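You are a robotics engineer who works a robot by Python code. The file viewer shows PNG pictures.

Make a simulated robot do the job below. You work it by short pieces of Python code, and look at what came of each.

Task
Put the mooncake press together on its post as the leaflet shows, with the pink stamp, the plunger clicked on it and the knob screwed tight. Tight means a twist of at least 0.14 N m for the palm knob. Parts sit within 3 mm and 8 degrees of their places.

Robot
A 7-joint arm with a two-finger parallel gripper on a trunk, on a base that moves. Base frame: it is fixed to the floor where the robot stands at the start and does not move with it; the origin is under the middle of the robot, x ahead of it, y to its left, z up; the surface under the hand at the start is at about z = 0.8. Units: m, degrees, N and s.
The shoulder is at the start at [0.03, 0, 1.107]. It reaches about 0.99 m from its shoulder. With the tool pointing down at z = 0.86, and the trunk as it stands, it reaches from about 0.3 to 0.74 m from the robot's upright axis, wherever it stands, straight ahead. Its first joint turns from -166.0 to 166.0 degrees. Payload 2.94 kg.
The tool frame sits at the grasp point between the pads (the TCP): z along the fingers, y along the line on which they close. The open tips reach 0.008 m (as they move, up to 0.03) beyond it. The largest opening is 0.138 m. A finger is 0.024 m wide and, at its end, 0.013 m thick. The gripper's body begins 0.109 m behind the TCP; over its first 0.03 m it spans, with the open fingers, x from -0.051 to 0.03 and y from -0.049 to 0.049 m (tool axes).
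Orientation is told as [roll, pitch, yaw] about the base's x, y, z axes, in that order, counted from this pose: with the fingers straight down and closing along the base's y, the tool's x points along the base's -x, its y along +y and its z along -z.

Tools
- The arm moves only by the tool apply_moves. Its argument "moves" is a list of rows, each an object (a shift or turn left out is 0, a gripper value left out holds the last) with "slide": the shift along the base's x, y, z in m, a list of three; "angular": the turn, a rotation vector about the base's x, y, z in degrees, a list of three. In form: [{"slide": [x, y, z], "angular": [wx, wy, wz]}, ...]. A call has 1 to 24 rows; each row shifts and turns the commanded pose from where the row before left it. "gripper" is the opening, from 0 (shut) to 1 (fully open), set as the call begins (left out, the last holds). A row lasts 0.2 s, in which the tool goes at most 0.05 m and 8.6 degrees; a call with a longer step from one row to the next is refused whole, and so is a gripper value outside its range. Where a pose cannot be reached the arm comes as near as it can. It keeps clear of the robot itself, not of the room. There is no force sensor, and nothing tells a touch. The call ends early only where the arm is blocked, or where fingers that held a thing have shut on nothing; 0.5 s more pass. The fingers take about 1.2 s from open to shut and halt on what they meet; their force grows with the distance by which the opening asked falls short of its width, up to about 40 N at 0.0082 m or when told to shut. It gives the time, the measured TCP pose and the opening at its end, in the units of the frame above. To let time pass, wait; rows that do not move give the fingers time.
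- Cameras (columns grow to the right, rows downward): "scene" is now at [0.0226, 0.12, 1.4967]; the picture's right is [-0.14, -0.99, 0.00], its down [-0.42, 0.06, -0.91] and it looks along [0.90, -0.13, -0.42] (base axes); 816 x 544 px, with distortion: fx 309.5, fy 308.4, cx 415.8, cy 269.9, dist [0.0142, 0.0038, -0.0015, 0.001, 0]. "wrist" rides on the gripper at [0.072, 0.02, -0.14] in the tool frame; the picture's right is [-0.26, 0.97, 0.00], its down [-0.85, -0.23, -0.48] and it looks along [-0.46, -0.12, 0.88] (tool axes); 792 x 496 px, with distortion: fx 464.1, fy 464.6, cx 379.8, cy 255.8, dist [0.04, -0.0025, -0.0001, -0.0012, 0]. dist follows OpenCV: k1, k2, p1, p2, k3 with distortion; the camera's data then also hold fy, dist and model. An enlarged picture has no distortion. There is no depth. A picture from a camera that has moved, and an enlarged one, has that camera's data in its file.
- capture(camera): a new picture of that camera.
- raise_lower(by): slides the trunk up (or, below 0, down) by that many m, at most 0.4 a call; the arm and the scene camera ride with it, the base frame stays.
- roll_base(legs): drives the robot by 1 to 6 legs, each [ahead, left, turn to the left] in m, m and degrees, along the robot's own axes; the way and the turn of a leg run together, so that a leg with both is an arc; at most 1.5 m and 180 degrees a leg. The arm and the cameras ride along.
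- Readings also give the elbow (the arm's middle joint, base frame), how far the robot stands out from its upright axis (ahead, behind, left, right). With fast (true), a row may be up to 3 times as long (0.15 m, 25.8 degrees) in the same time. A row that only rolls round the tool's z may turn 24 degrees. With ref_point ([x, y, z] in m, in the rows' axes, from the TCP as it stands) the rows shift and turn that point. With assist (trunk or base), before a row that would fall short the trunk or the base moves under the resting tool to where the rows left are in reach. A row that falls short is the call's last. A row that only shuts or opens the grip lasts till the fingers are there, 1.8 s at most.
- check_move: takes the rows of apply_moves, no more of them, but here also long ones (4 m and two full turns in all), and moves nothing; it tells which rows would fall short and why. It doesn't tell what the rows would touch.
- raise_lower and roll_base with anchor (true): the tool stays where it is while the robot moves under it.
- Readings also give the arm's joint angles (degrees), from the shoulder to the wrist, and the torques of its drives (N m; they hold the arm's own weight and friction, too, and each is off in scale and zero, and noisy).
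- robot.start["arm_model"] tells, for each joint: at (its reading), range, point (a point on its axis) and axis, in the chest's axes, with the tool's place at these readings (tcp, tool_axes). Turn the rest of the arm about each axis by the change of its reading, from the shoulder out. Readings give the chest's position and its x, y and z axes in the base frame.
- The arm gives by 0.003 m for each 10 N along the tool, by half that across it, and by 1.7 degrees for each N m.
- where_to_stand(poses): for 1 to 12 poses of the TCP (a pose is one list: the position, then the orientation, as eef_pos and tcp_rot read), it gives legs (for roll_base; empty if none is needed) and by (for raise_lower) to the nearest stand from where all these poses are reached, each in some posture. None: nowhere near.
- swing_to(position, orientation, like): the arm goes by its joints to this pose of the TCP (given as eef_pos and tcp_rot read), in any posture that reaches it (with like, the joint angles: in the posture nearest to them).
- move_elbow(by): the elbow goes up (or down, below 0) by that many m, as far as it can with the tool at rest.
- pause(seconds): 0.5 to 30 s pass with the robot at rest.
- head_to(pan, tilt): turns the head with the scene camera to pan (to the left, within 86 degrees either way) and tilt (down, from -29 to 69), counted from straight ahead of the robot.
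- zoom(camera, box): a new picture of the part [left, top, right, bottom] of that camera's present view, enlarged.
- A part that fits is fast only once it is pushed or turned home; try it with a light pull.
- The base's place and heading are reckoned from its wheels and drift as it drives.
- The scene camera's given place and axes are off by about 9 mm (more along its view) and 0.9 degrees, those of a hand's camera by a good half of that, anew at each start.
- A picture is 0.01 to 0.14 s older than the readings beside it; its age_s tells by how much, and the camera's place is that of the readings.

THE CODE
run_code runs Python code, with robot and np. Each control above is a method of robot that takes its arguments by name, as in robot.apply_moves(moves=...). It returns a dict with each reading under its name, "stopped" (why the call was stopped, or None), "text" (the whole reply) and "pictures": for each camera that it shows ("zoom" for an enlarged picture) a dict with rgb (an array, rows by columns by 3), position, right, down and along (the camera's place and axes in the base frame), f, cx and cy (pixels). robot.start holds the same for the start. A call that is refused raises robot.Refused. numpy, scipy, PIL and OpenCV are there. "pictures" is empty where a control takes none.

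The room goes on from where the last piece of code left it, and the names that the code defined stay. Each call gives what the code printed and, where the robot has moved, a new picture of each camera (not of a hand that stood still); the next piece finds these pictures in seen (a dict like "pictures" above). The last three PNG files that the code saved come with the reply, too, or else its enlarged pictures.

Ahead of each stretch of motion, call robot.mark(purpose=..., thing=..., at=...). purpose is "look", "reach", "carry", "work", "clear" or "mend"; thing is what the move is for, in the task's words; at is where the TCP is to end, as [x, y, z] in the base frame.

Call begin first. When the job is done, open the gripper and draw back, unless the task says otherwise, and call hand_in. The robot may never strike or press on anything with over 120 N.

Request:
begin()

```text
The code runs in /workdir/runs/start0.
time_s: 0.0
eef_pos: [0.312, -0.162, 1.1279]
tcp_rot: [0.0, -0.1, 0.0]
finger_gap: 0.1382
joint angles: [1.0, -9.8, -25.5, 115.7, -4.4, 73.2, -24.9]
joint torques: [0.82, -6.74, 0.65, -10.22, 0.02, -0.01, -0.06]
elbow: [0.0012, -0.0145, 1.4683]
trunk travel left (down, up): [-0.328, 0.126]
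robot x, y, heading: [-0.0005, 0.003, -0.0]
stands out: [0.362, 0.283, 0.283, 0.283]
chest position: [0.0005, 0.0007, 1.1065]
chest axes: [[1.0, 0.0, 0.0], [0.0, 1.0, 0.0], [0.0, 0.0, 1.0]]
head pan, tilt: [-8.3, 25.0]
at 0 s; pictures: scene, wrist
```

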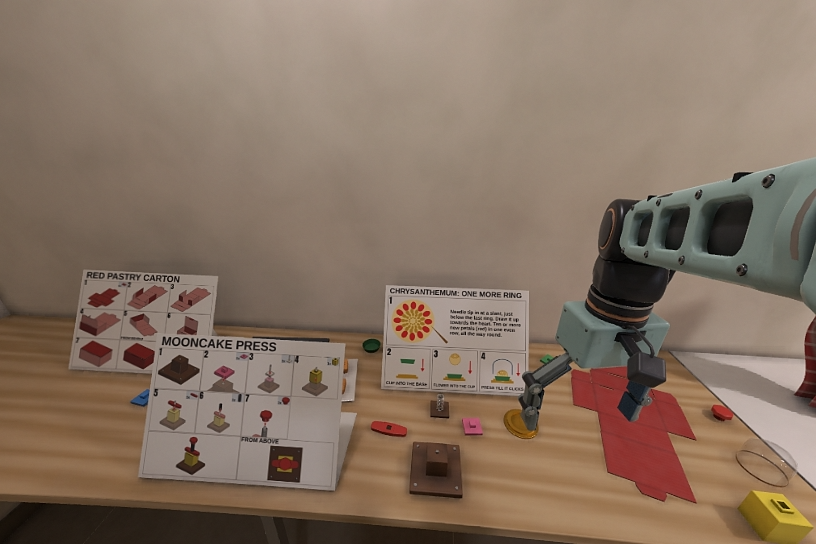

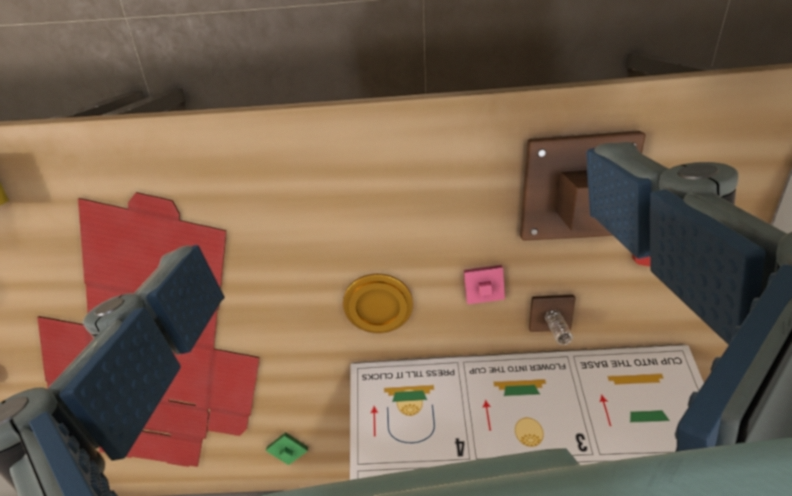

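```python
from PIL import Image
import json
def save(p,name): Image.fromarray(p['rgb']).save(name)
print(robot.start.keys())
print(robot.start['arm_model'])
for k,v in robot.start['pictures'].items():
    print(k,{a:b for a,b in v.items() if a!='rgb'})
r=robot.zoom(camera='scene',box=[135,330,355,495]); save(r['pictures']['zoom'],'a.png')
print({a:b for a,b in r['pictures']['zoom'].items() if a!='rgb'}, r['pictures']['zoom']['rgb'].shape)
r=robot.zoom(camera='scene',box=[150,345,260,420]); save(r['pictures']['zoom'],'b.png')
r=robot.zoom(camera='scene',box=[240,345,350,420]); save(r['pictures']['zoom'],'c.png')
```

```text
dict_keys(['stopped', 'text', 'time_s', 'eef_pos', 'tcp_rot', 'finger_gap', 'joint angles', 'joint torques', 'elbow', 'trunk travel left (down, up)', 'robot x, y, heading', 'stands out', 'chest position', 'chest axes', 'head pan, tilt', 'pictures', 'arm_model'])
{'at': [1.03, -9.75, -25.49, 115.66, -4.35, 73.17, -24.95], 'range': [[-164.0, 164.0], [-84.0, 118.0], [-147.0, 147.0], [2.0, 147.0], [-164.0, 164.0], [-115.0, 115.0], [-172.0, 172.0]], 'point': [[0.03, 0.0, -0.14], [0.03, 0.0, 0.0], [0.0117, 0.0003, 0.1064], [-0.0008, -0.0142, 0.36], [0.1043, -0.0659, 0.3603], [0.3109, -0.162, 0.2916], [0.3109, -0.162, 0.2216]], 'axis': [[0.0, 0.0, -1.0], [0.018, 0.9998, 0.0], [-0.1693, 0.0031, 0.9856], [0.4404, 0.8948, 0.0729], [0.8681, -0.4037, -0.2889], [0.4217, 0.9067, 0.0002], [0.0006, 0.0, -1.0]], 'slides': [False, False, False, False, False, False, False], 'tcp': [0.311, -0.162, 0.0196], 'tool_axes': [[-1.0, 0.0, -0.0006], [0.0, 1.0, 0.0], [0.0006, 0.0, -1.0]]}
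scene {'position': array([0.0226, 0.12  , 1.4967]), 'right': array([-0.1444, -0.9895,  0.    ]), 'down': array([-0.4178,  0.061 , -0.9065]), 'along': array([ 0.897 , -0.1309, -0.4222]), 'f': 309.5, 'cx': 415.8, 'cy': 269.9, 'fy': 308.4, 'dist': array([ 0.0142,  0.0038, -0.0015,  0.001 ,  0.    ]), 'model': 'radial', 'age_s': 0.043}
wrist {'position': array([ 0.2386, -0.1419,  1.2663]), 'right': array([0.2627, 0.9649, 0.0013]), 'down': array([ 0.8474, -0.2313,  0.4779]), 'along': array([ 0.4615, -0.1244, -0.8784]), 'f': 464.1, 'cx': 379.8, 'cy': 255.8, 'fy': 464.6, 'dist': array([ 0.04  , -0.0025, -0.0001, -0.0012,  0.    ]), 'model': 'radial', 'age_s': 0.036}
{'position': array([0.0226, 0.12  , 1.4967]), 'right': array([-0.1444, -0.9895,  0.    ]), 'down': array([-0.4178,  0.061 , -0.9065]), 'along': array([ 0.897 , -0.1309, -0.4222]), 'f': 1018.3, 'cx': 964.2, 'cy': -197.4, 'age_s': 0.043} (542, 816, 3)
at 0 s; pictures: a.png, b.png, c.png
```

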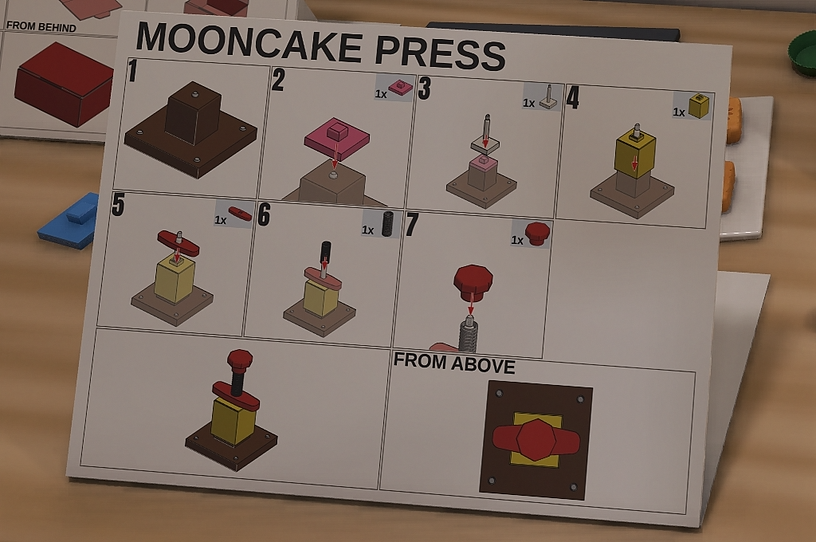

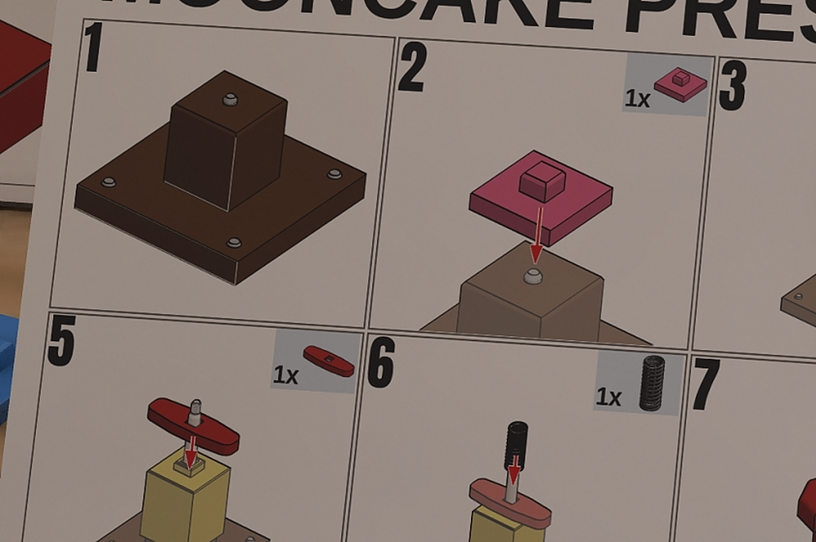

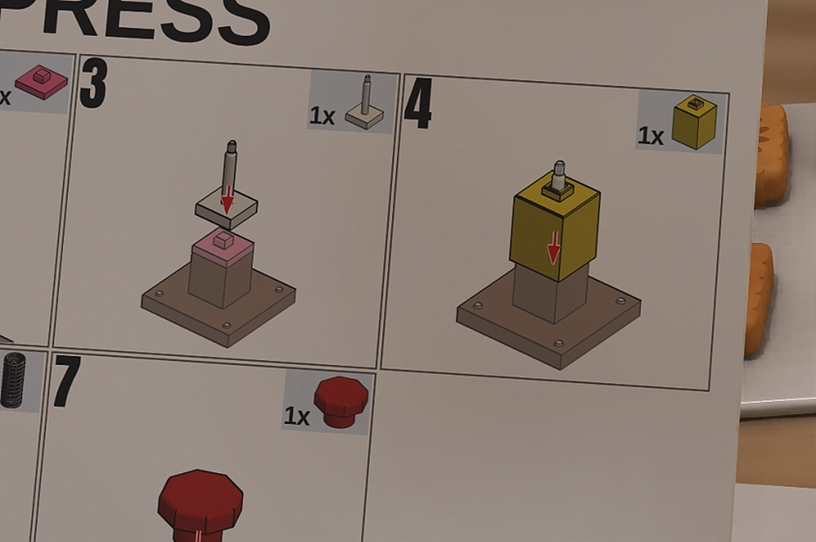

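```python
r=robot.zoom(camera='scene',box=[145,385,300,485]); save(r['pictures']['zoom'],'a.png')
r=robot.zoom(camera='scene',box=[360,385,540,505]); save(r['pictures']['zoom'],'b.png')
r=robot.zoom(camera='scene',box=[600,390,816,544]); save(r['pictures']['zoom'],'c.png')
```

```text
at 0 s; pictures: a.png, b.png, c.png
```

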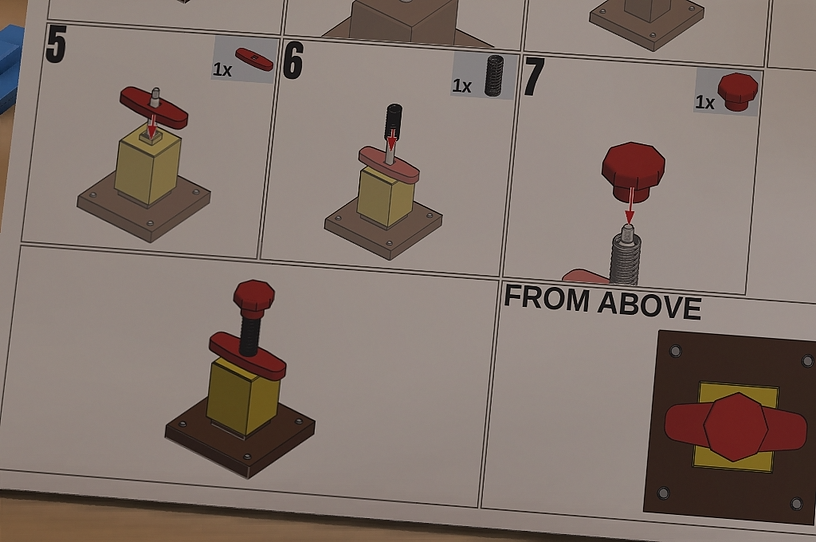

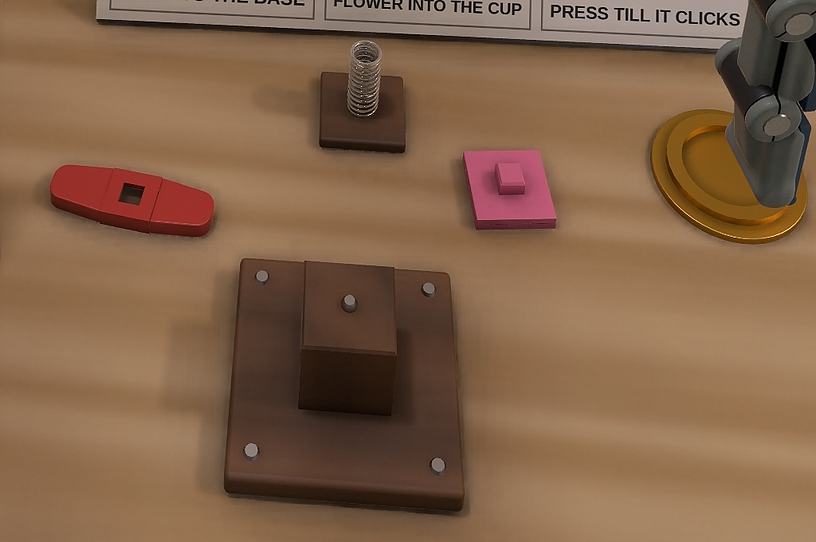

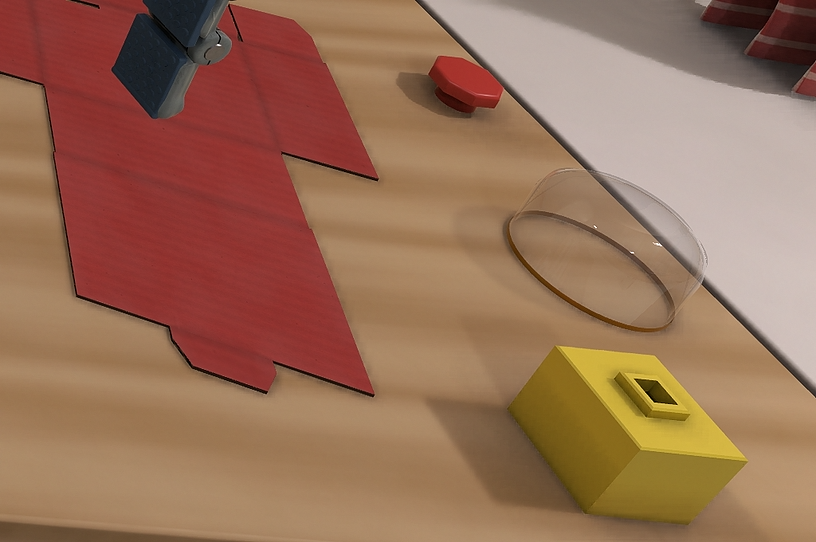

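```python
r=robot.zoom(camera='scene',box=[520,320,700,440]); save(r['pictures']['zoom'],'a.png')
r=robot.zoom(camera='scene',box=[0,300,260,520]); save(r['pictures']['zoom'],'b.png')
r=robot.zoom(camera='wrist',box=[0,150,400,496]); save(r['pictures']['zoom'],'c.png')
```

```text
at 0 s; pictures: a.png, b.png, c.png
```

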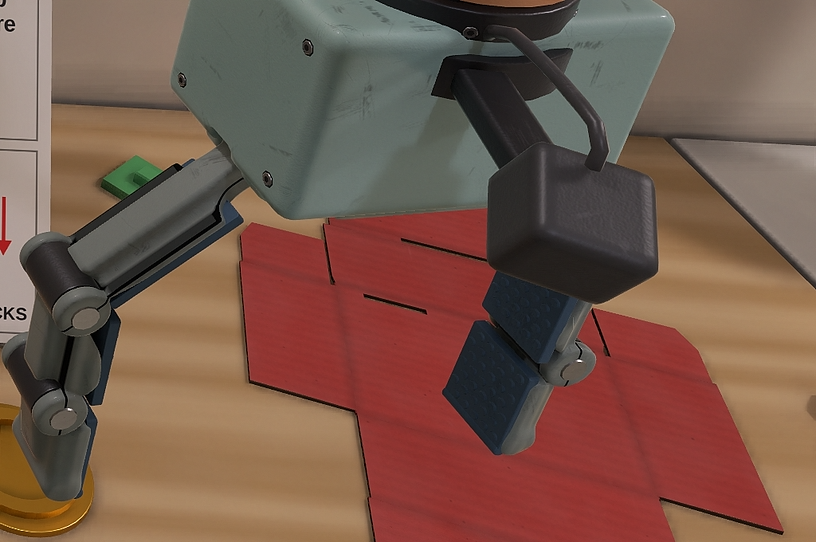

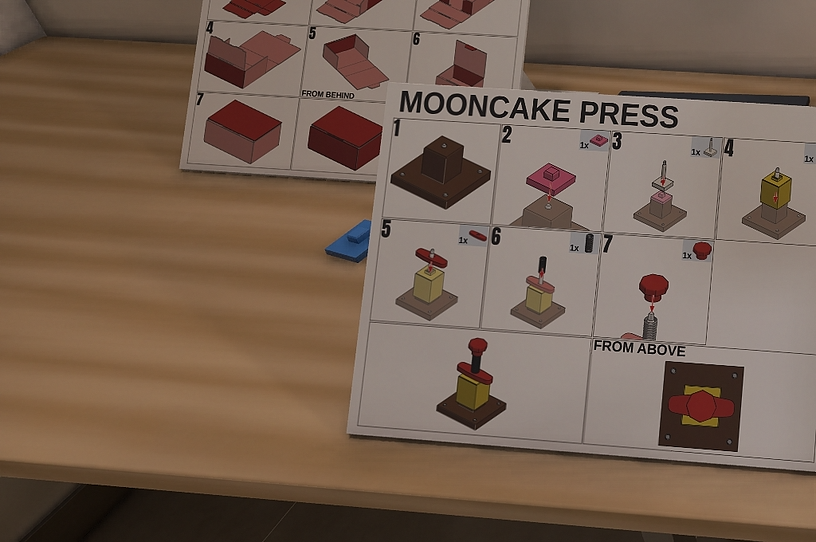

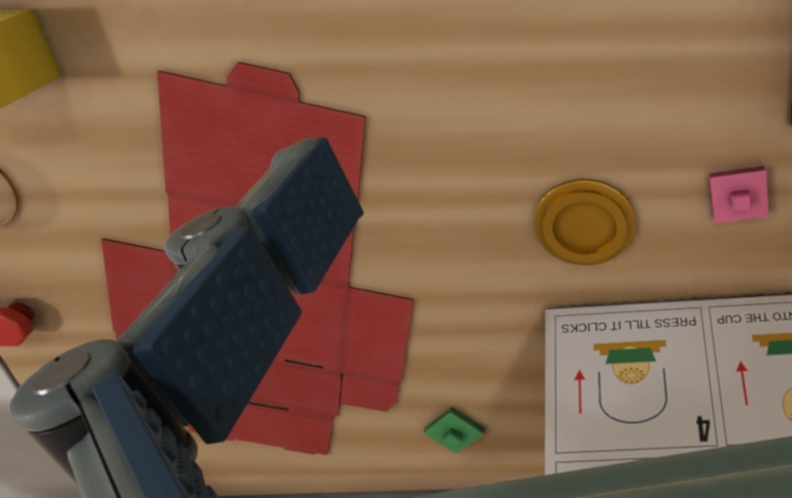

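```python
S0=robot.start['pictures']['scene']; W0=robot.start['pictures']['wrist']
Z={}
Z['post0']=robot.zoom(camera='scene',box=[385,420,521,510])['pictures']['zoom']
Z['stamp0']=robot.zoom(camera='scene',box=[360,370,496,460])['pictures']['zoom']
Z['wpost0']=robot.zoom(camera='wrist',box=[440,110,700,260])['pictures']['zoom']
Z['wstamp0']=robot.zoom(camera='wrist',box=[450,255,590,355])['pictures']['zoom']
Z['sleeve0']=robot.zoom(camera='scene',box=[680,454,816,544])['pictures']['zoom']
Z['knob0']=robot.zoom(camera='scene',box=[660,370,796,460])['pictures']['zoom']
robot.mark(purpose='look',thing='plunger',at=[0.312,-0.162,1.128])
r=robot.head_to(pan=-35,tilt=48)
print(r['text'])
```

```text
time_s: 1.3
eef_pos: [0.312, -0.162, 1.1279]
tcp_rot: [0.0, -0.1, 0.0]
finger_gap: 0.1382
joint angles: [1.0, -9.8, -25.5, 115.7, -4.4, 73.2, -24.9]
joint torques: [0.76, -6.87, 0.63, -10.11, 0.04, -0.04, -0.06]
elbow: [0.0012, -0.0145, 1.4683]
trunk travel left (down, up): [-0.328, 0.126]
robot x, y, heading: [-0.0005, 0.003, -0.0]
stands out: [0.362, 0.283, 0.283, 0.283]
chest position: [0.0005, 0.0007, 1.1065]
chest axes: [[1.0, 0.0, 0.0], [0.0, 1.0, 0.0], [0.0, 0.0, 1.0]]
head pan, tilt: [-35.0, 48.0]
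at 1 s; pictures: scene, wrist, 014_zoom.png, 015_zoom.png, 016_zoom.png
```

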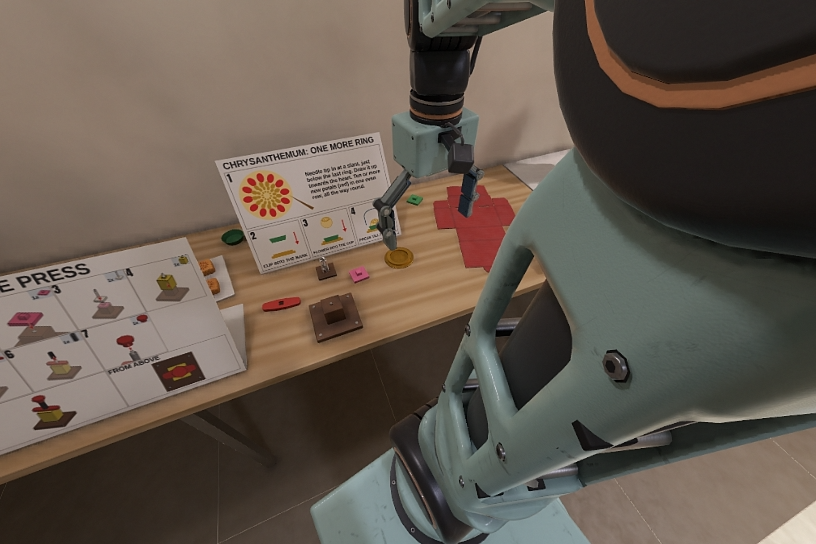

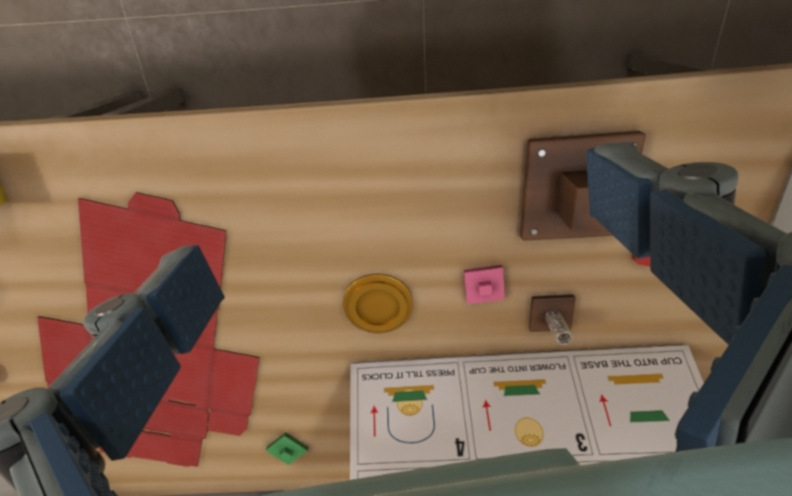

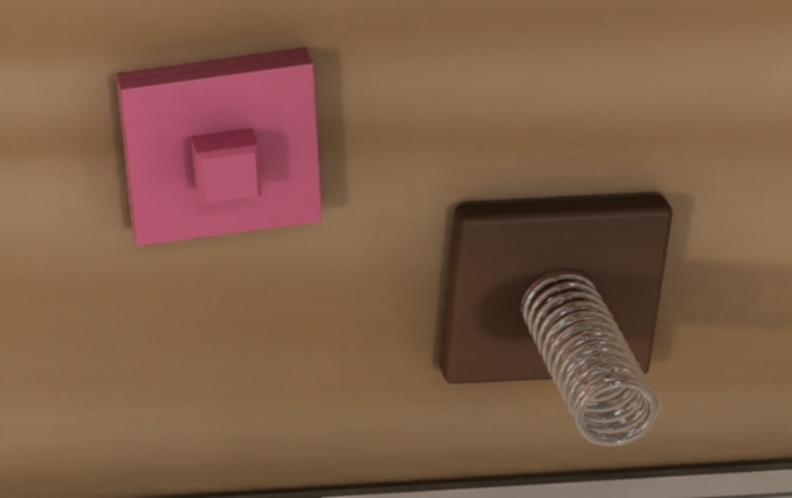

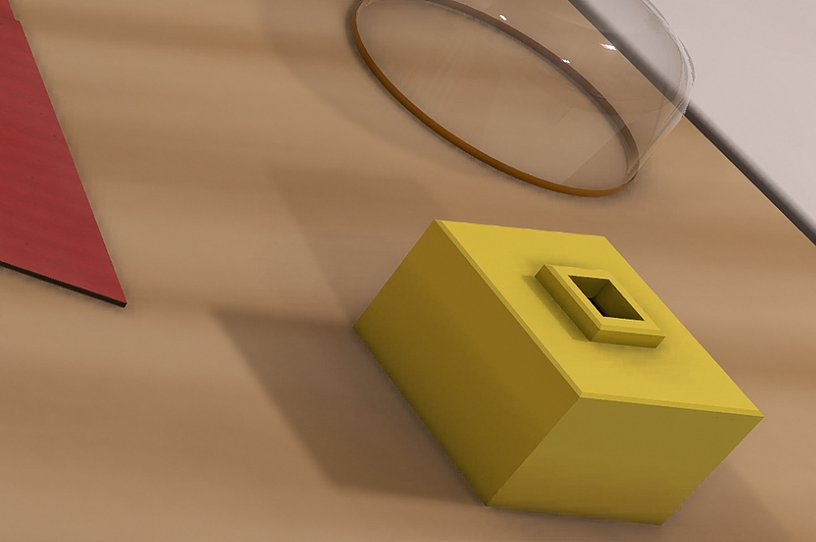

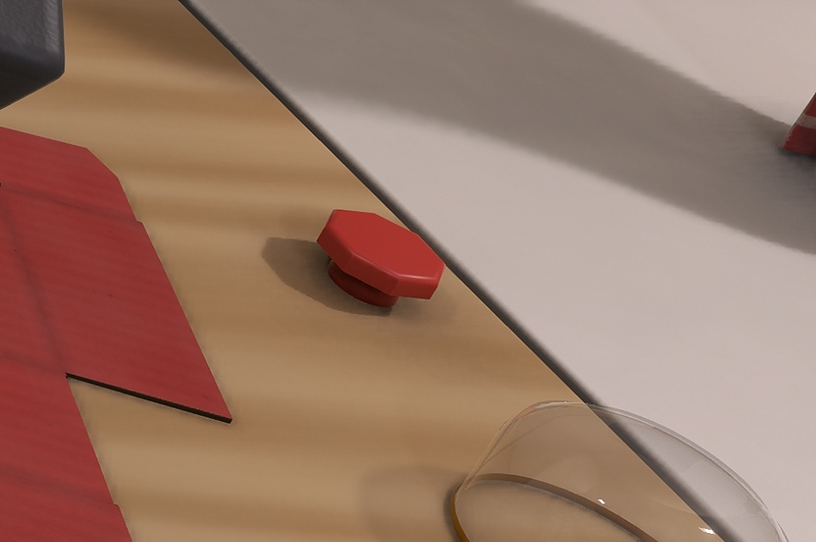

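```python
import cv2
from scipy.spatial.transform import Rotation as Rot
from scipy.optimize import least_squares
np.set_printoptions(precision=4,suppress=True,linewidth=160)
def ray(p,u,v):
    fy=p.get('fy',p['f'])
    if 'dist' in p:
        K=np.array([[p['f'],0,p['cx']],[0,fy,p['cy']],[0,0,1.]])
        x,y=cv2.undistortPoints(np.array([[[u,v]]],float),K,np.array(p['dist'],float))[0,0]
    else: x,y=(u-p['cx'])/p['f'],(v-p['cy'])/fy
    d=np.array(p['right'])*x+np.array(p['down'])*y+np.array(p['along'])
    return np.array(p['position'],float),d/np.linalg.norm(d)
def onz(p,u,v,z):
    o,d=ray(p,u,v); return o+d*(z-o[2])/d[2]
def proj(p,X):
    X=np.atleast_2d(np.array(X,float))-np.array(p['position'])
    c=np.stack([X@np.array(p['right']),X@np.array(p['down']),X@np.array(p['along'])],1)
    fy=p.get('fy',p['f'])
    K=np.array([[p['f'],0,p['cx']],[0,fy,p['cy']],[0,0,1.]])
    uv,_=cv2.projectPoints(c,np.zeros(3),np.zeros(3),K,np.array(p.get('dist',np.zeros(5)),float))
    return uv[:,0,:]
def tri(obs):
    A=np.zeros((3,3));b=np.zeros(3);R=[]
    for p,u,v in obs:
        o,d=ray(p,u,v);M=np.eye(3)-np.outer(d,d);A+=M;b+=M@o;R.append((o,M))
    X=np.linalg.solve(A,b)
    return X,[round(float(np.linalg.norm(M@(X-o))),4) for o,M in R]
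S1=seen['scene']
for n,(u,v) in dict(stamp=(472,427),spring=(440,409),bar=(389,428),postc=(436,470),knob=(721,415),sleeve=(765,522),leafL=(138,478),leafR=(335,491),leafRback=(357,414),chrL=(381,389),chrR=(528,394),edge1=(400,522),edge2=(100,502),right1=(671,352),right2=(800,473),green=(547,359),blue=(141,398),gold=(520,423),dome=(760,468)).items():
    print(n,onz(S0,u,v,0.8))
print(tri([(S0,472,424),(W0,485,290)]))
print(tri([(S0,456.5,487.5),(W0,542,153)]))
print(tri([(S0,454.5,448.5),(W0,534,232)]))
print('corner',onz(S0,816,544,0.8),onz(S0,816,490,0.8), onz(W0,0,122,0.8),onz(W0,0,200,0.8),onz(W0,0,400,0.8))
r=robot.zoom(camera='scene',box=[150,200,330,340]); save(r['pictures']['zoom'],'a.png')
r=robot.zoom(camera='scene',box=[440,130,600,300]); save(r['pictures']['zoom'],'b.png')
r=robot.zoom(camera='scene',box=[255,250,391,345]); Z['post1']=r['pictures']['zoom']; save(r['pictures']['zoom'],'c.png')
```

```text
stamp [ 0.5423 -0.0999  0.8   ]
spring [ 0.6077 -0.0314  0.8   ]
bar [0.5695 0.109  0.8   ]
postc [0.4495 0.0127 0.8   ]
knob [ 0.4903 -0.7551  0.8   ]
sleeve [ 0.2735 -0.5878  0.8   ]
leafL [0.5308 0.6522 0.8   ]
leafR [0.4377 0.2307 0.8   ]
leafRback [0.6239 0.1904 0.8   ]
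chrL [0.7011 0.1236 0.8   ]
chrR [ 0.623  -0.2908  0.8   ]
edge1 [0.3628 0.1016 0.8   ]
edge2 [0.4919 0.6952 0.8   ]
right1 [ 0.7278 -0.8485  0.8   ]
right2 [ 0.3426 -0.7673  0.8   ]
green [ 0.7522 -0.4212  0.8   ]
blue [0.7692 0.7877 0.8   ]
gold [ 0.5364 -0.2257  0.8   ]
dome [ 0.3611 -0.6961  0.8   ]
(array([ 0.5512, -0.1007,  0.8067]), [0.0045, 0.0045])
(array([ 0.407 , -0.0207,  0.8067]), [0.0029, 0.0029])
(array([ 0.4901, -0.0384,  0.81  ]), [0.0036, 0.0036])
corner [ 0.2358 -0.6369  0.8   ] [ 0.3105 -0.7556  0.8   ] [ 0.2458 -0.5222  0.8   ] [ 0.315  -0.5735  0.8   ] [ 0.561 -0.751  0.8  ]
at 1 s; pictures: a.png, b.png, c.png
```

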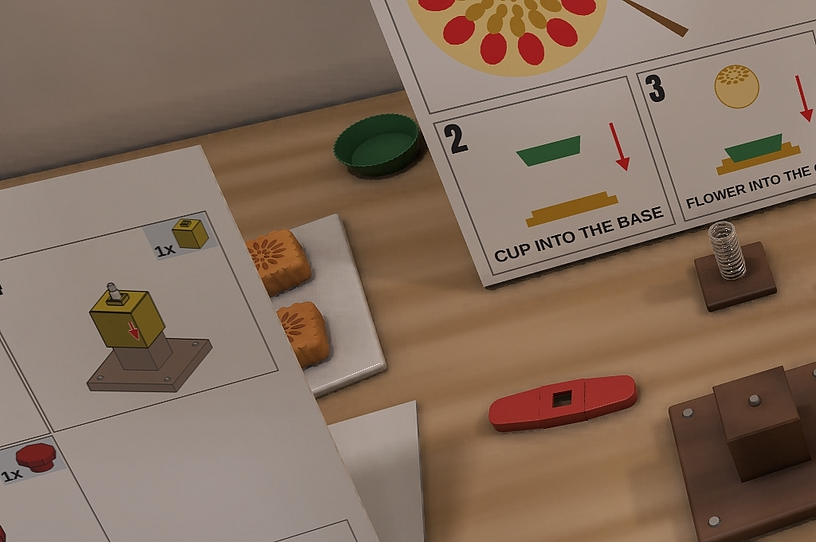

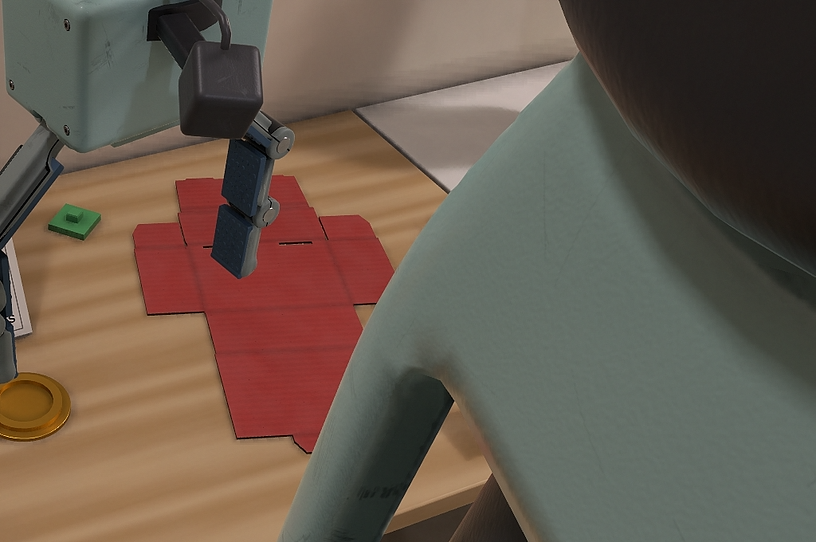

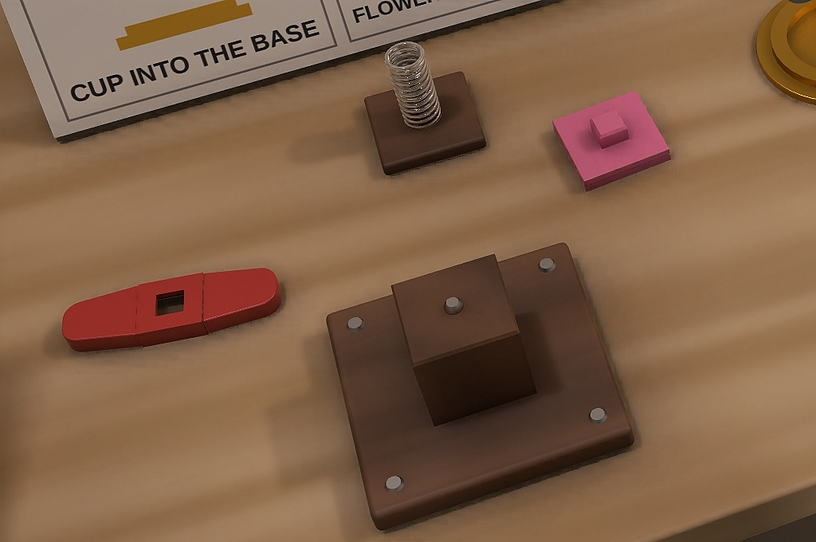

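```python
Z['fL0']=robot.zoom(camera='wrist',box=[60,230,280,368])['pictures']['zoom']; save(Z['fL0'],'a.png')
Z['fR0']=robot.zoom(camera='wrist',box=[540,130,760,268])['pictures']['zoom']; save(Z['fR0'],'b.png')
save(Z['wpost0'],'c.png')
print(r.keys())
```

```text
dict_keys(['stopped', 'text', '5.68 times; it has an f, cx and cy of its own', 'pictures'])
at 1 s; pictures: a.png, b.png, c.png
```

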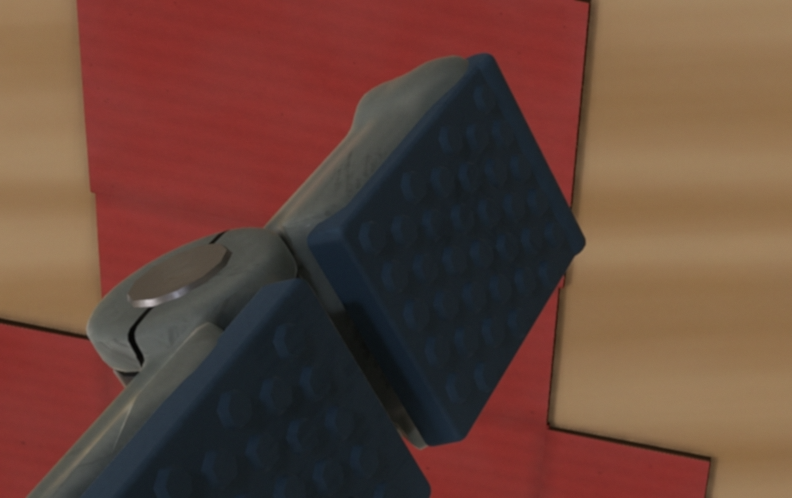

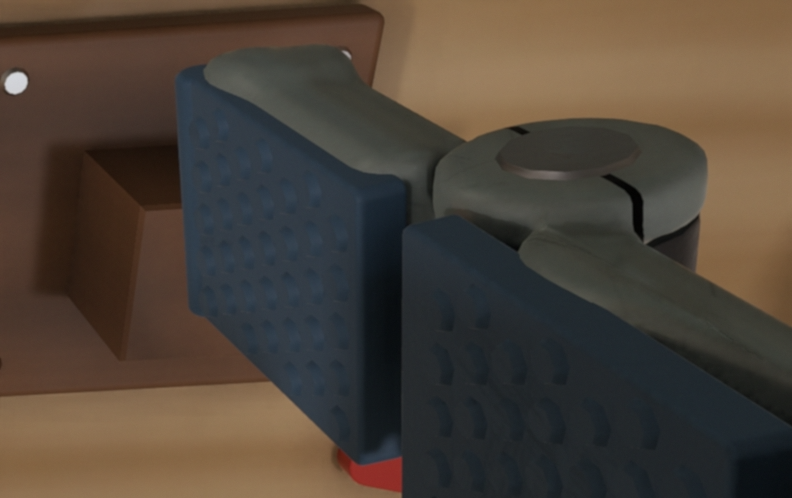

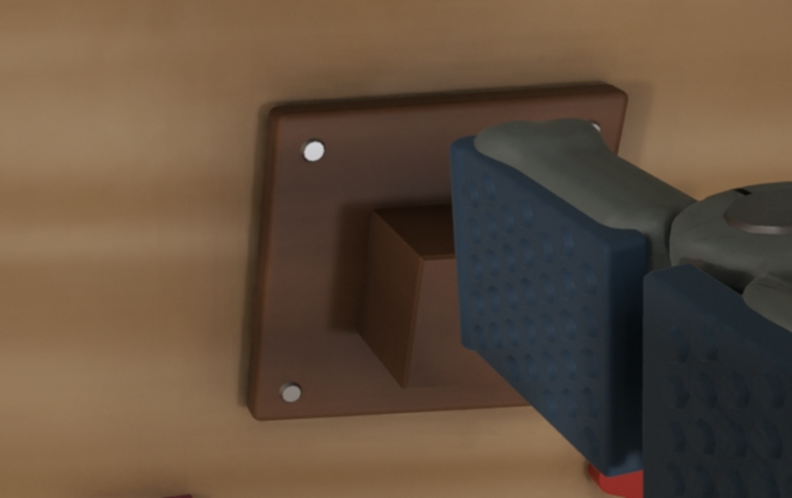

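```python
R0=np.diag([-1.,1,-1])
def Rtool(rpy): return Rot.from_euler('xyz',rpy,degrees=True).as_matrix()@R0
def rpy_of(R): return Rot.from_matrix(R@R0).as_euler('xyz',degrees=True)
def camR(p):
    M=np.stack([p['right'],p['down'],p['along']],1); U,_,V=np.linalg.svd(M); return U@V
LOG=[robot.start]
last=robot.start
cmd=dict(p=np.array(robot.start['eef_pos'],float),r=np.array(robot.start['tcp_rot'],float))
def show(r):
    print('t',r['time_s'],'pos',r['eef_pos'],'rot',r['tcp_rot'],'gap',r['finger_gap'],'stopped',r['stopped'])
    print('  q',r['joint angles'],'tau',r['joint torques'],'chest',r['chest position'])
def mkrows(p0,r0,way,v=0.045,w=8.0,ease=True,nmin=1):
    # way: list of (pos,rpy); corners are rounded by a spline through them
    from scipy.interpolate import PchipInterpolator
    P=np.array([p0]+[a for a,b in way],float); E=np.array([r0]+[b for a,b in way],float)
    L=[max(np.linalg.norm(P[i+1]-P[i])/v,np.linalg.norm(E[i+1]-E[i])/w,1e-3) for i in range(len(P)-1)]
    s=np.r_[0,np.cumsum(L)]
    f=PchipInterpolator(s,np.c_[P,E])
    n=max(nmin,int(np.ceil(s[-1])))
    while True:
        wt=np.ones(n)
        if ease and n>=3: wt[0]=0.6; wt[-1]=0.5
        t=np.r_[0,np.cumsum(wt)]/wt.sum()*s[-1]
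        Q=f(t); rows=[]
        for i in range(n):
            dR=Rot.from_euler('xyz',Q[i+1,3:],degrees=True)*Rot.from_euler('xyz',Q[i,3:],degrees=True).inv()
            rows.append(dict(slide=[float(x) for x in Q[i+1,:3]-Q[i,:3]],angular=[float(x) for x in dR.as_rotvec(degrees=True)]))
        if max(np.linalg.norm(x['slide']) for x in rows)<=min(0.0499,v*1.1) and max(np.linalg.norm(x['angular']) for x in rows)<=w*1.06: return rows
        n+=1
def go(way,gripper=None,v=0.045,w=8.0,check=False,quiet=False,nmin=1,**kw):
    global last
    if not isinstance(way,list): way=[way]
    rows=mkrows(cmd['p'],cmd['r'],way,v,w,nmin=nmin)
    if check: 
        print(len(rows),robot.check_move(moves=rows)['text']); return
    if gripper is not None: kw['gripper']=gripper
    r=robot.apply_moves(moves=rows,**kw)
    cmd['p']=np.array(way[-1][0],float); cmd['r']=np.array(way[-1][1],float)
    last=r; LOG.append(r)
    if not quiet: print('cmd',cmd['p'],cmd['r']); show(r)
    return r
def zoom_at(cam,X,half,name=None,pic=None):
    p=pic or robot.capture(camera=cam)['pictures'][cam]
    u,v=proj(p,X)[0]; H,W=p['rgb'].shape[:2]
    hw=half; hh=half*H/W
    u=min(max(u,hw),W-hw); v=min(max(v,hh),H-hh)
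    z=robot.zoom(camera=cam,box=[float(u-hw),float(v-hh),float(u+hw),float(v+hh)])['pictures']['zoom']
    if name: save(z,name)
    return z
robot.mark(purpose='reach',thing='pink stamp',at=[0.549,-0.10,0.83])
r=go(([0.45,-0.12,0.99],[0,0,-10]),gripper=0.5)
print(r['pictures'].keys()); print(r['text'])
W1=robot.capture(camera='wrist')['pictures']['wrist']
print({a:b for a,b in W1.items() if a!='rgb'})
```

```text
cmd [ 0.45 -0.12  0.99] [  0.   0. -10.]
t 2.9 pos [0.4487, -0.1218, 0.99] rot [0.2, 0.2, -10.2] gap 0.0694 stopped None
  q [-1.7, 17.7, -21.1, 109.9, 7.9, 54.1, -13.0] tau [0.26, -16.04, -1.71, -8.68, 0.0, -0.06, -0.01] chest [0.0004, 0.0007, 1.1065]
dict_keys([])
time_s: 2.9
eef_pos: [0.4487, -0.1218, 0.99]
tcp_rot: [0.2, 0.2, -10.2]
finger_gap: 0.0694
joint angles: [-1.7, 17.7, -21.1, 109.9, 7.9, 54.1, -13.0]
joint torques: [0.26, -16.04, -1.71, -8.68, 0.0, -0.06, -0.01]
elbow: [0.1721, -0.009, 1.4407]
joints allow a turn about the tool's z of: [230.0, -170.0]
trunk travel left (down, up): [-0.328, 0.126]
robot x, y, heading: [-0.0005, 0.003, -0.0]
stands out: [0.503, 0.283, 0.283, 0.283]
chest position: [0.0004, 0.0007, 1.1065]
chest axes: [[1.0, 0.0, 0.0001], [0.0, 1.0, -0.0001], [-0.0001, 0.0001, 1.0]]
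head pan, tilt: [-35.0, 48.0]
{'position': array([ 0.3824, -0.0886,  1.1295]), 'right': array([0.4283, 0.9036, 0.0027]), 'down': array([ 0.7956, -0.3785,  0.4729]), 'along': array([ 0.4284, -0.2004, -0.8811]), 'f': 464.1, 'cx': 379.8, 'cy': 255.8, 'fy': 464.6, 'dist': array([ 0.04  , -0.0025, -0.0001, -0.0012,  0.    ]), 'model': 'radial', 'age_s': 0.018}
at 3 s; pictures: scene, wrist
```

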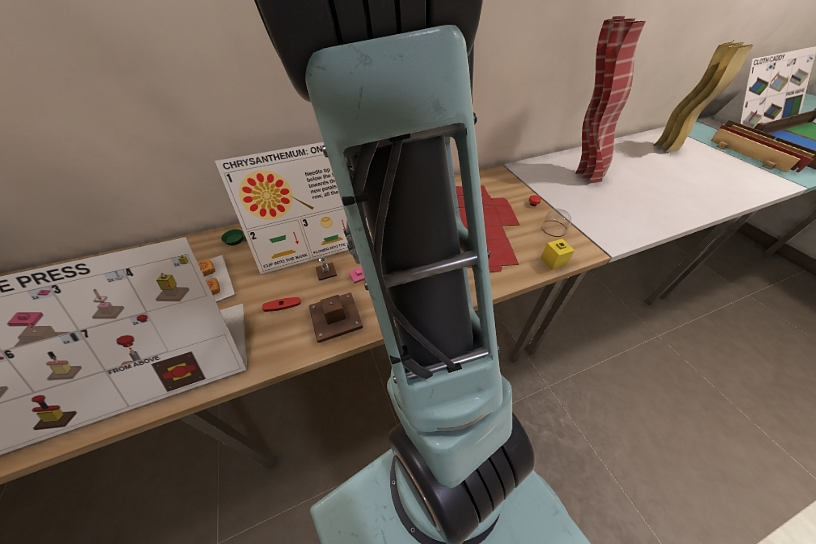

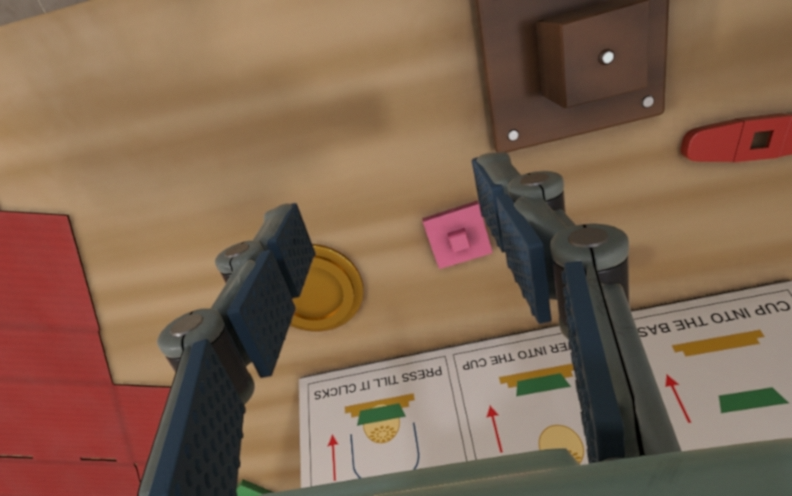

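```python
S2=seen['scene']
Z['right2']=robot.zoom(camera='scene',box=[490,185,626,276])['pictures']['zoom']; save(Z['right2'],'a.png')
Z['wpost1']=robot.zoom(camera='wrist',box=[450,0,706,160])['pictures']['zoom']; save(Z['wpost1'],'b.png')
Z['wstamp1']=robot.zoom(camera='wrist',box=[390,190,530,278])['pictures']['zoom']; save(Z['wstamp1'],'c.png')
Z['wbar1']=robot.zoom(camera='wrist',box=[660,100,792,183])['pictures']['zoom']
Z['fL1']=robot.zoom(camera='wrist',box=[190,185,390,310])['pictures']['zoom']
Z['fR1']=robot.zoom(camera='wrist',box=[420,135,620,260])['pictures']['zoom']
Z['wleaf1']=robot.zoom(camera='wrist',box=[280,310,580,496])['pictures']['zoom']
```

```text
at 3 s; pictures: a.png, b.png, c.png
```

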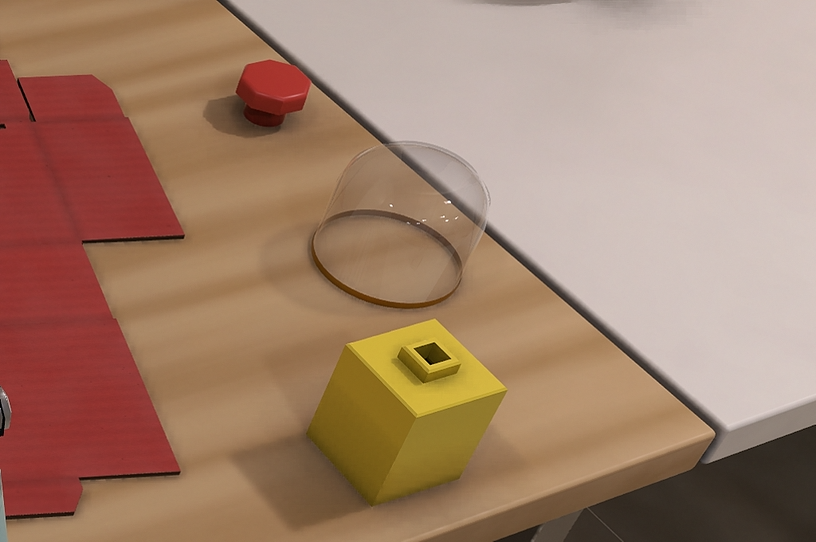

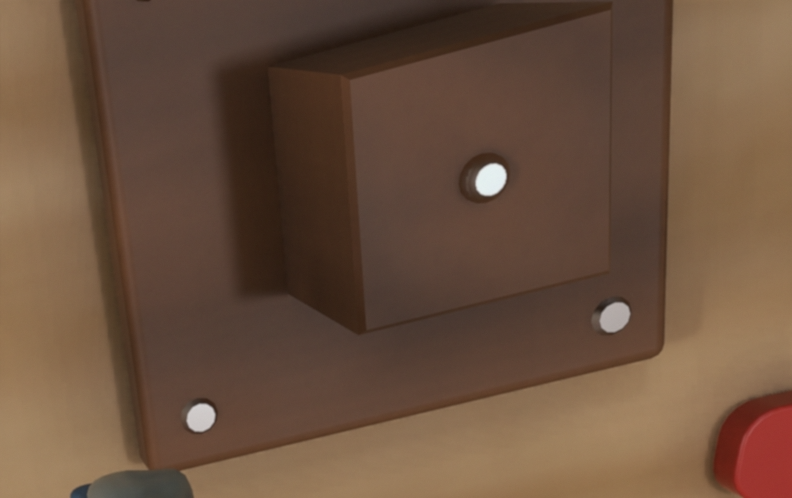

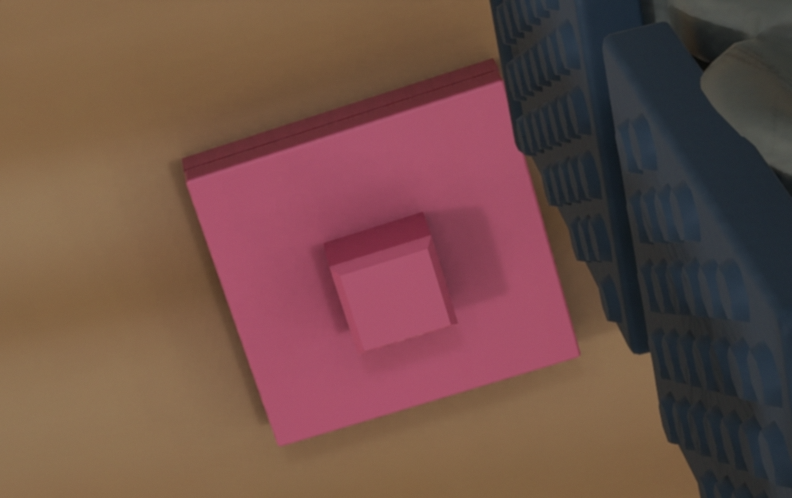

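```python
OBS={
 'stA':[('wstamp0',120,88),('wstamp1',188,181)],
 'stB':[('wstamp0',313,64),('wstamp1',504,80)],
 'stC':[('wstamp0',321,221),('wstamp1',579,354)],
 'stD':[('wstamp0',137,245),('wstamp1',280,445)],
 'stAb':[('wstamp0',117,73),('wstamp1',183,158)],
 'scFR':[('wpost0',291,393),('wpost1',200,416.5)],
 'scNR':[('wpost0',314,151)],
 'scFL':[('wpost1',614.5,317)],
 'ptNR':[('wpost0',424,260),('wpost1',350,79)],
 'ptFR':[('wpost0',408,387),('wpost1',366,332)],
}
for k,o in OBS.items():
    if len(o)>1: print(k,tri([(Z[a],u,v) for a,u,v in o]))
# tool frame from camera
Rt0=Rtool(robot.start['tcp_rot']); Rt1=Rtool(LOG[1]['tcp_rot'])
print(Rt0.T@(W0['position']-robot.start['eef_pos']), Rt1.T@(W1['position']-LOG[1]['eef_pos']))
print(Rt0.T@camR(W0)); print(Rt1.T@camR(W1))
save(Z['fL1'],'a.png'); save(Z['fR1'],'b.png'); save(Z['wbar1'],'c.png')
```

```text
stA (array([ 0.5266, -0.1195,  0.8075]), [0.0003, 0.0003])
stB (array([ 0.5289, -0.0766,  0.8123]), [0.0004, 0.0004])
stC (array([ 0.5689, -0.0811,  0.8162]), [0.0002, 0.0002])
stD (array([ 0.5675, -0.1233,  0.8116]), [0.0001, 0.0001])
stAb (array([ 0.5251, -0.1192,  0.8032]), [0.0003, 0.0003])
scFR (array([ 0.4894, -0.0395,  0.8181]), [0.0007, 0.0007])
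ptNR (array([ 0.4322, -0.0062,  0.8597]), [0.0008, 0.0008])
ptFR (array([ 0.4733, -0.0141,  0.8601]), [0.001, 0.001])
[ 0.0732  0.0201 -0.1385] [ 0.0716  0.0214 -0.1392]
[[-0.2627 -0.8482 -0.4599]
 [ 0.9649 -0.2313 -0.1244]
 [-0.0009 -0.4765  0.8792]]
[[-0.2615 -0.8484 -0.4602]
 [ 0.9652 -0.23   -0.1244]
 [-0.0002 -0.4767  0.8791]]
at 3 s; pictures: a.png, b.png, c.png
```

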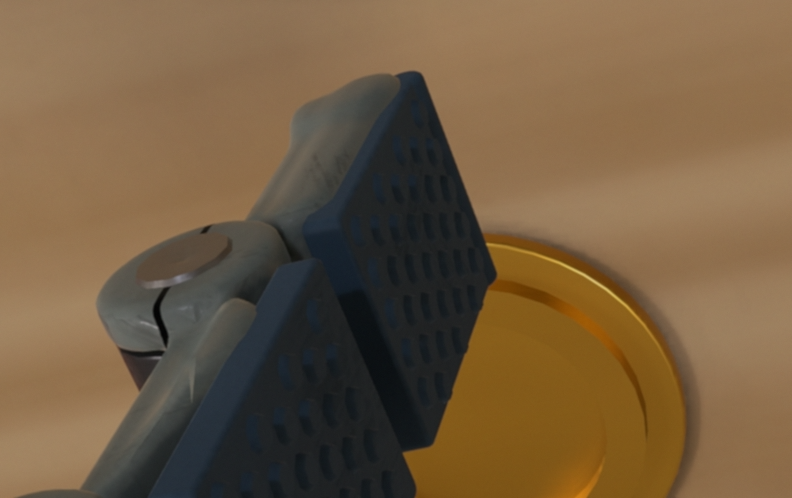

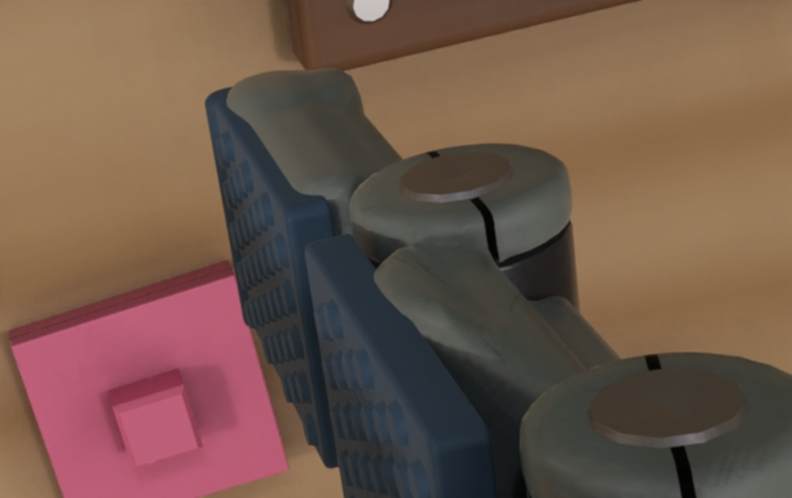

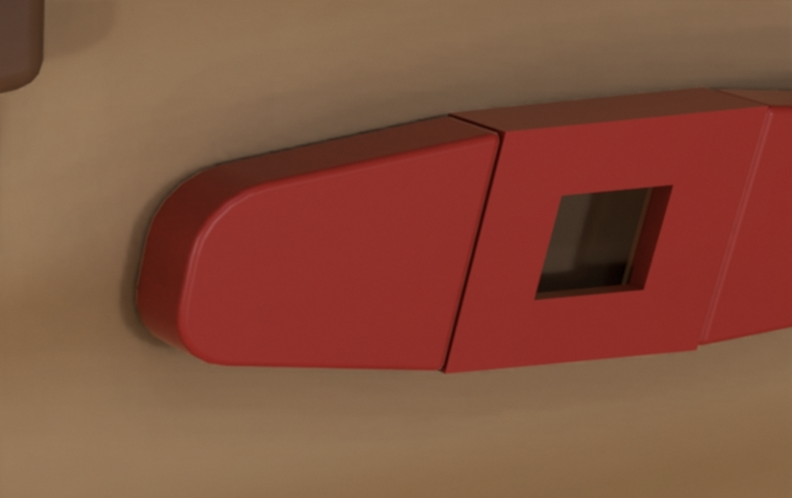

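```python
r=go([([0.535,-0.103,0.915],[0,0,-6.5]),([0.548,-0.100,0.868],[0,0,-6])])
W2=robot.capture(camera='wrist')['pictures']['wrist']
Rt=Rtool(r['tcp_rot']); print(Rt.T@(W2['position']-r['eef_pos'])); print(Rt.T@camR(W2))
Z['wstamp2']=zoom_at('wrist',[0.548,-0.1,0.81],110,'a.png',W2)
Z['wall2']=robot.zoom(camera='wrist',box=[380,0,792,258])['pictures']['zoom']; save(Z['wall2'],'b.png')
```

```text
cmd [ 0.548 -0.1    0.868] [ 0.  0. -6.]
t 4.4 pos [0.5481, -0.1013, 0.8671] rot [0.2, 0.2, -5.9] gap 0.0694 stopped None
  q [0.4, 40.8, -14.7, 95.1, 13.5, 46.1, -15.2] tau [0.72, -22.47, -2.09, -7.75, 0.09, -0.06, -0.1] chest [0.0004, 0.0006, 1.1065]
[ 0.0723  0.0197 -0.1393]
[[-0.2627 -0.8481 -0.4602]
 [ 0.9649 -0.2305 -0.126 ]
 [ 0.0008 -0.4771  0.8788]]
at 4 s; pictures: scene, wrist, a.png, b.png
```

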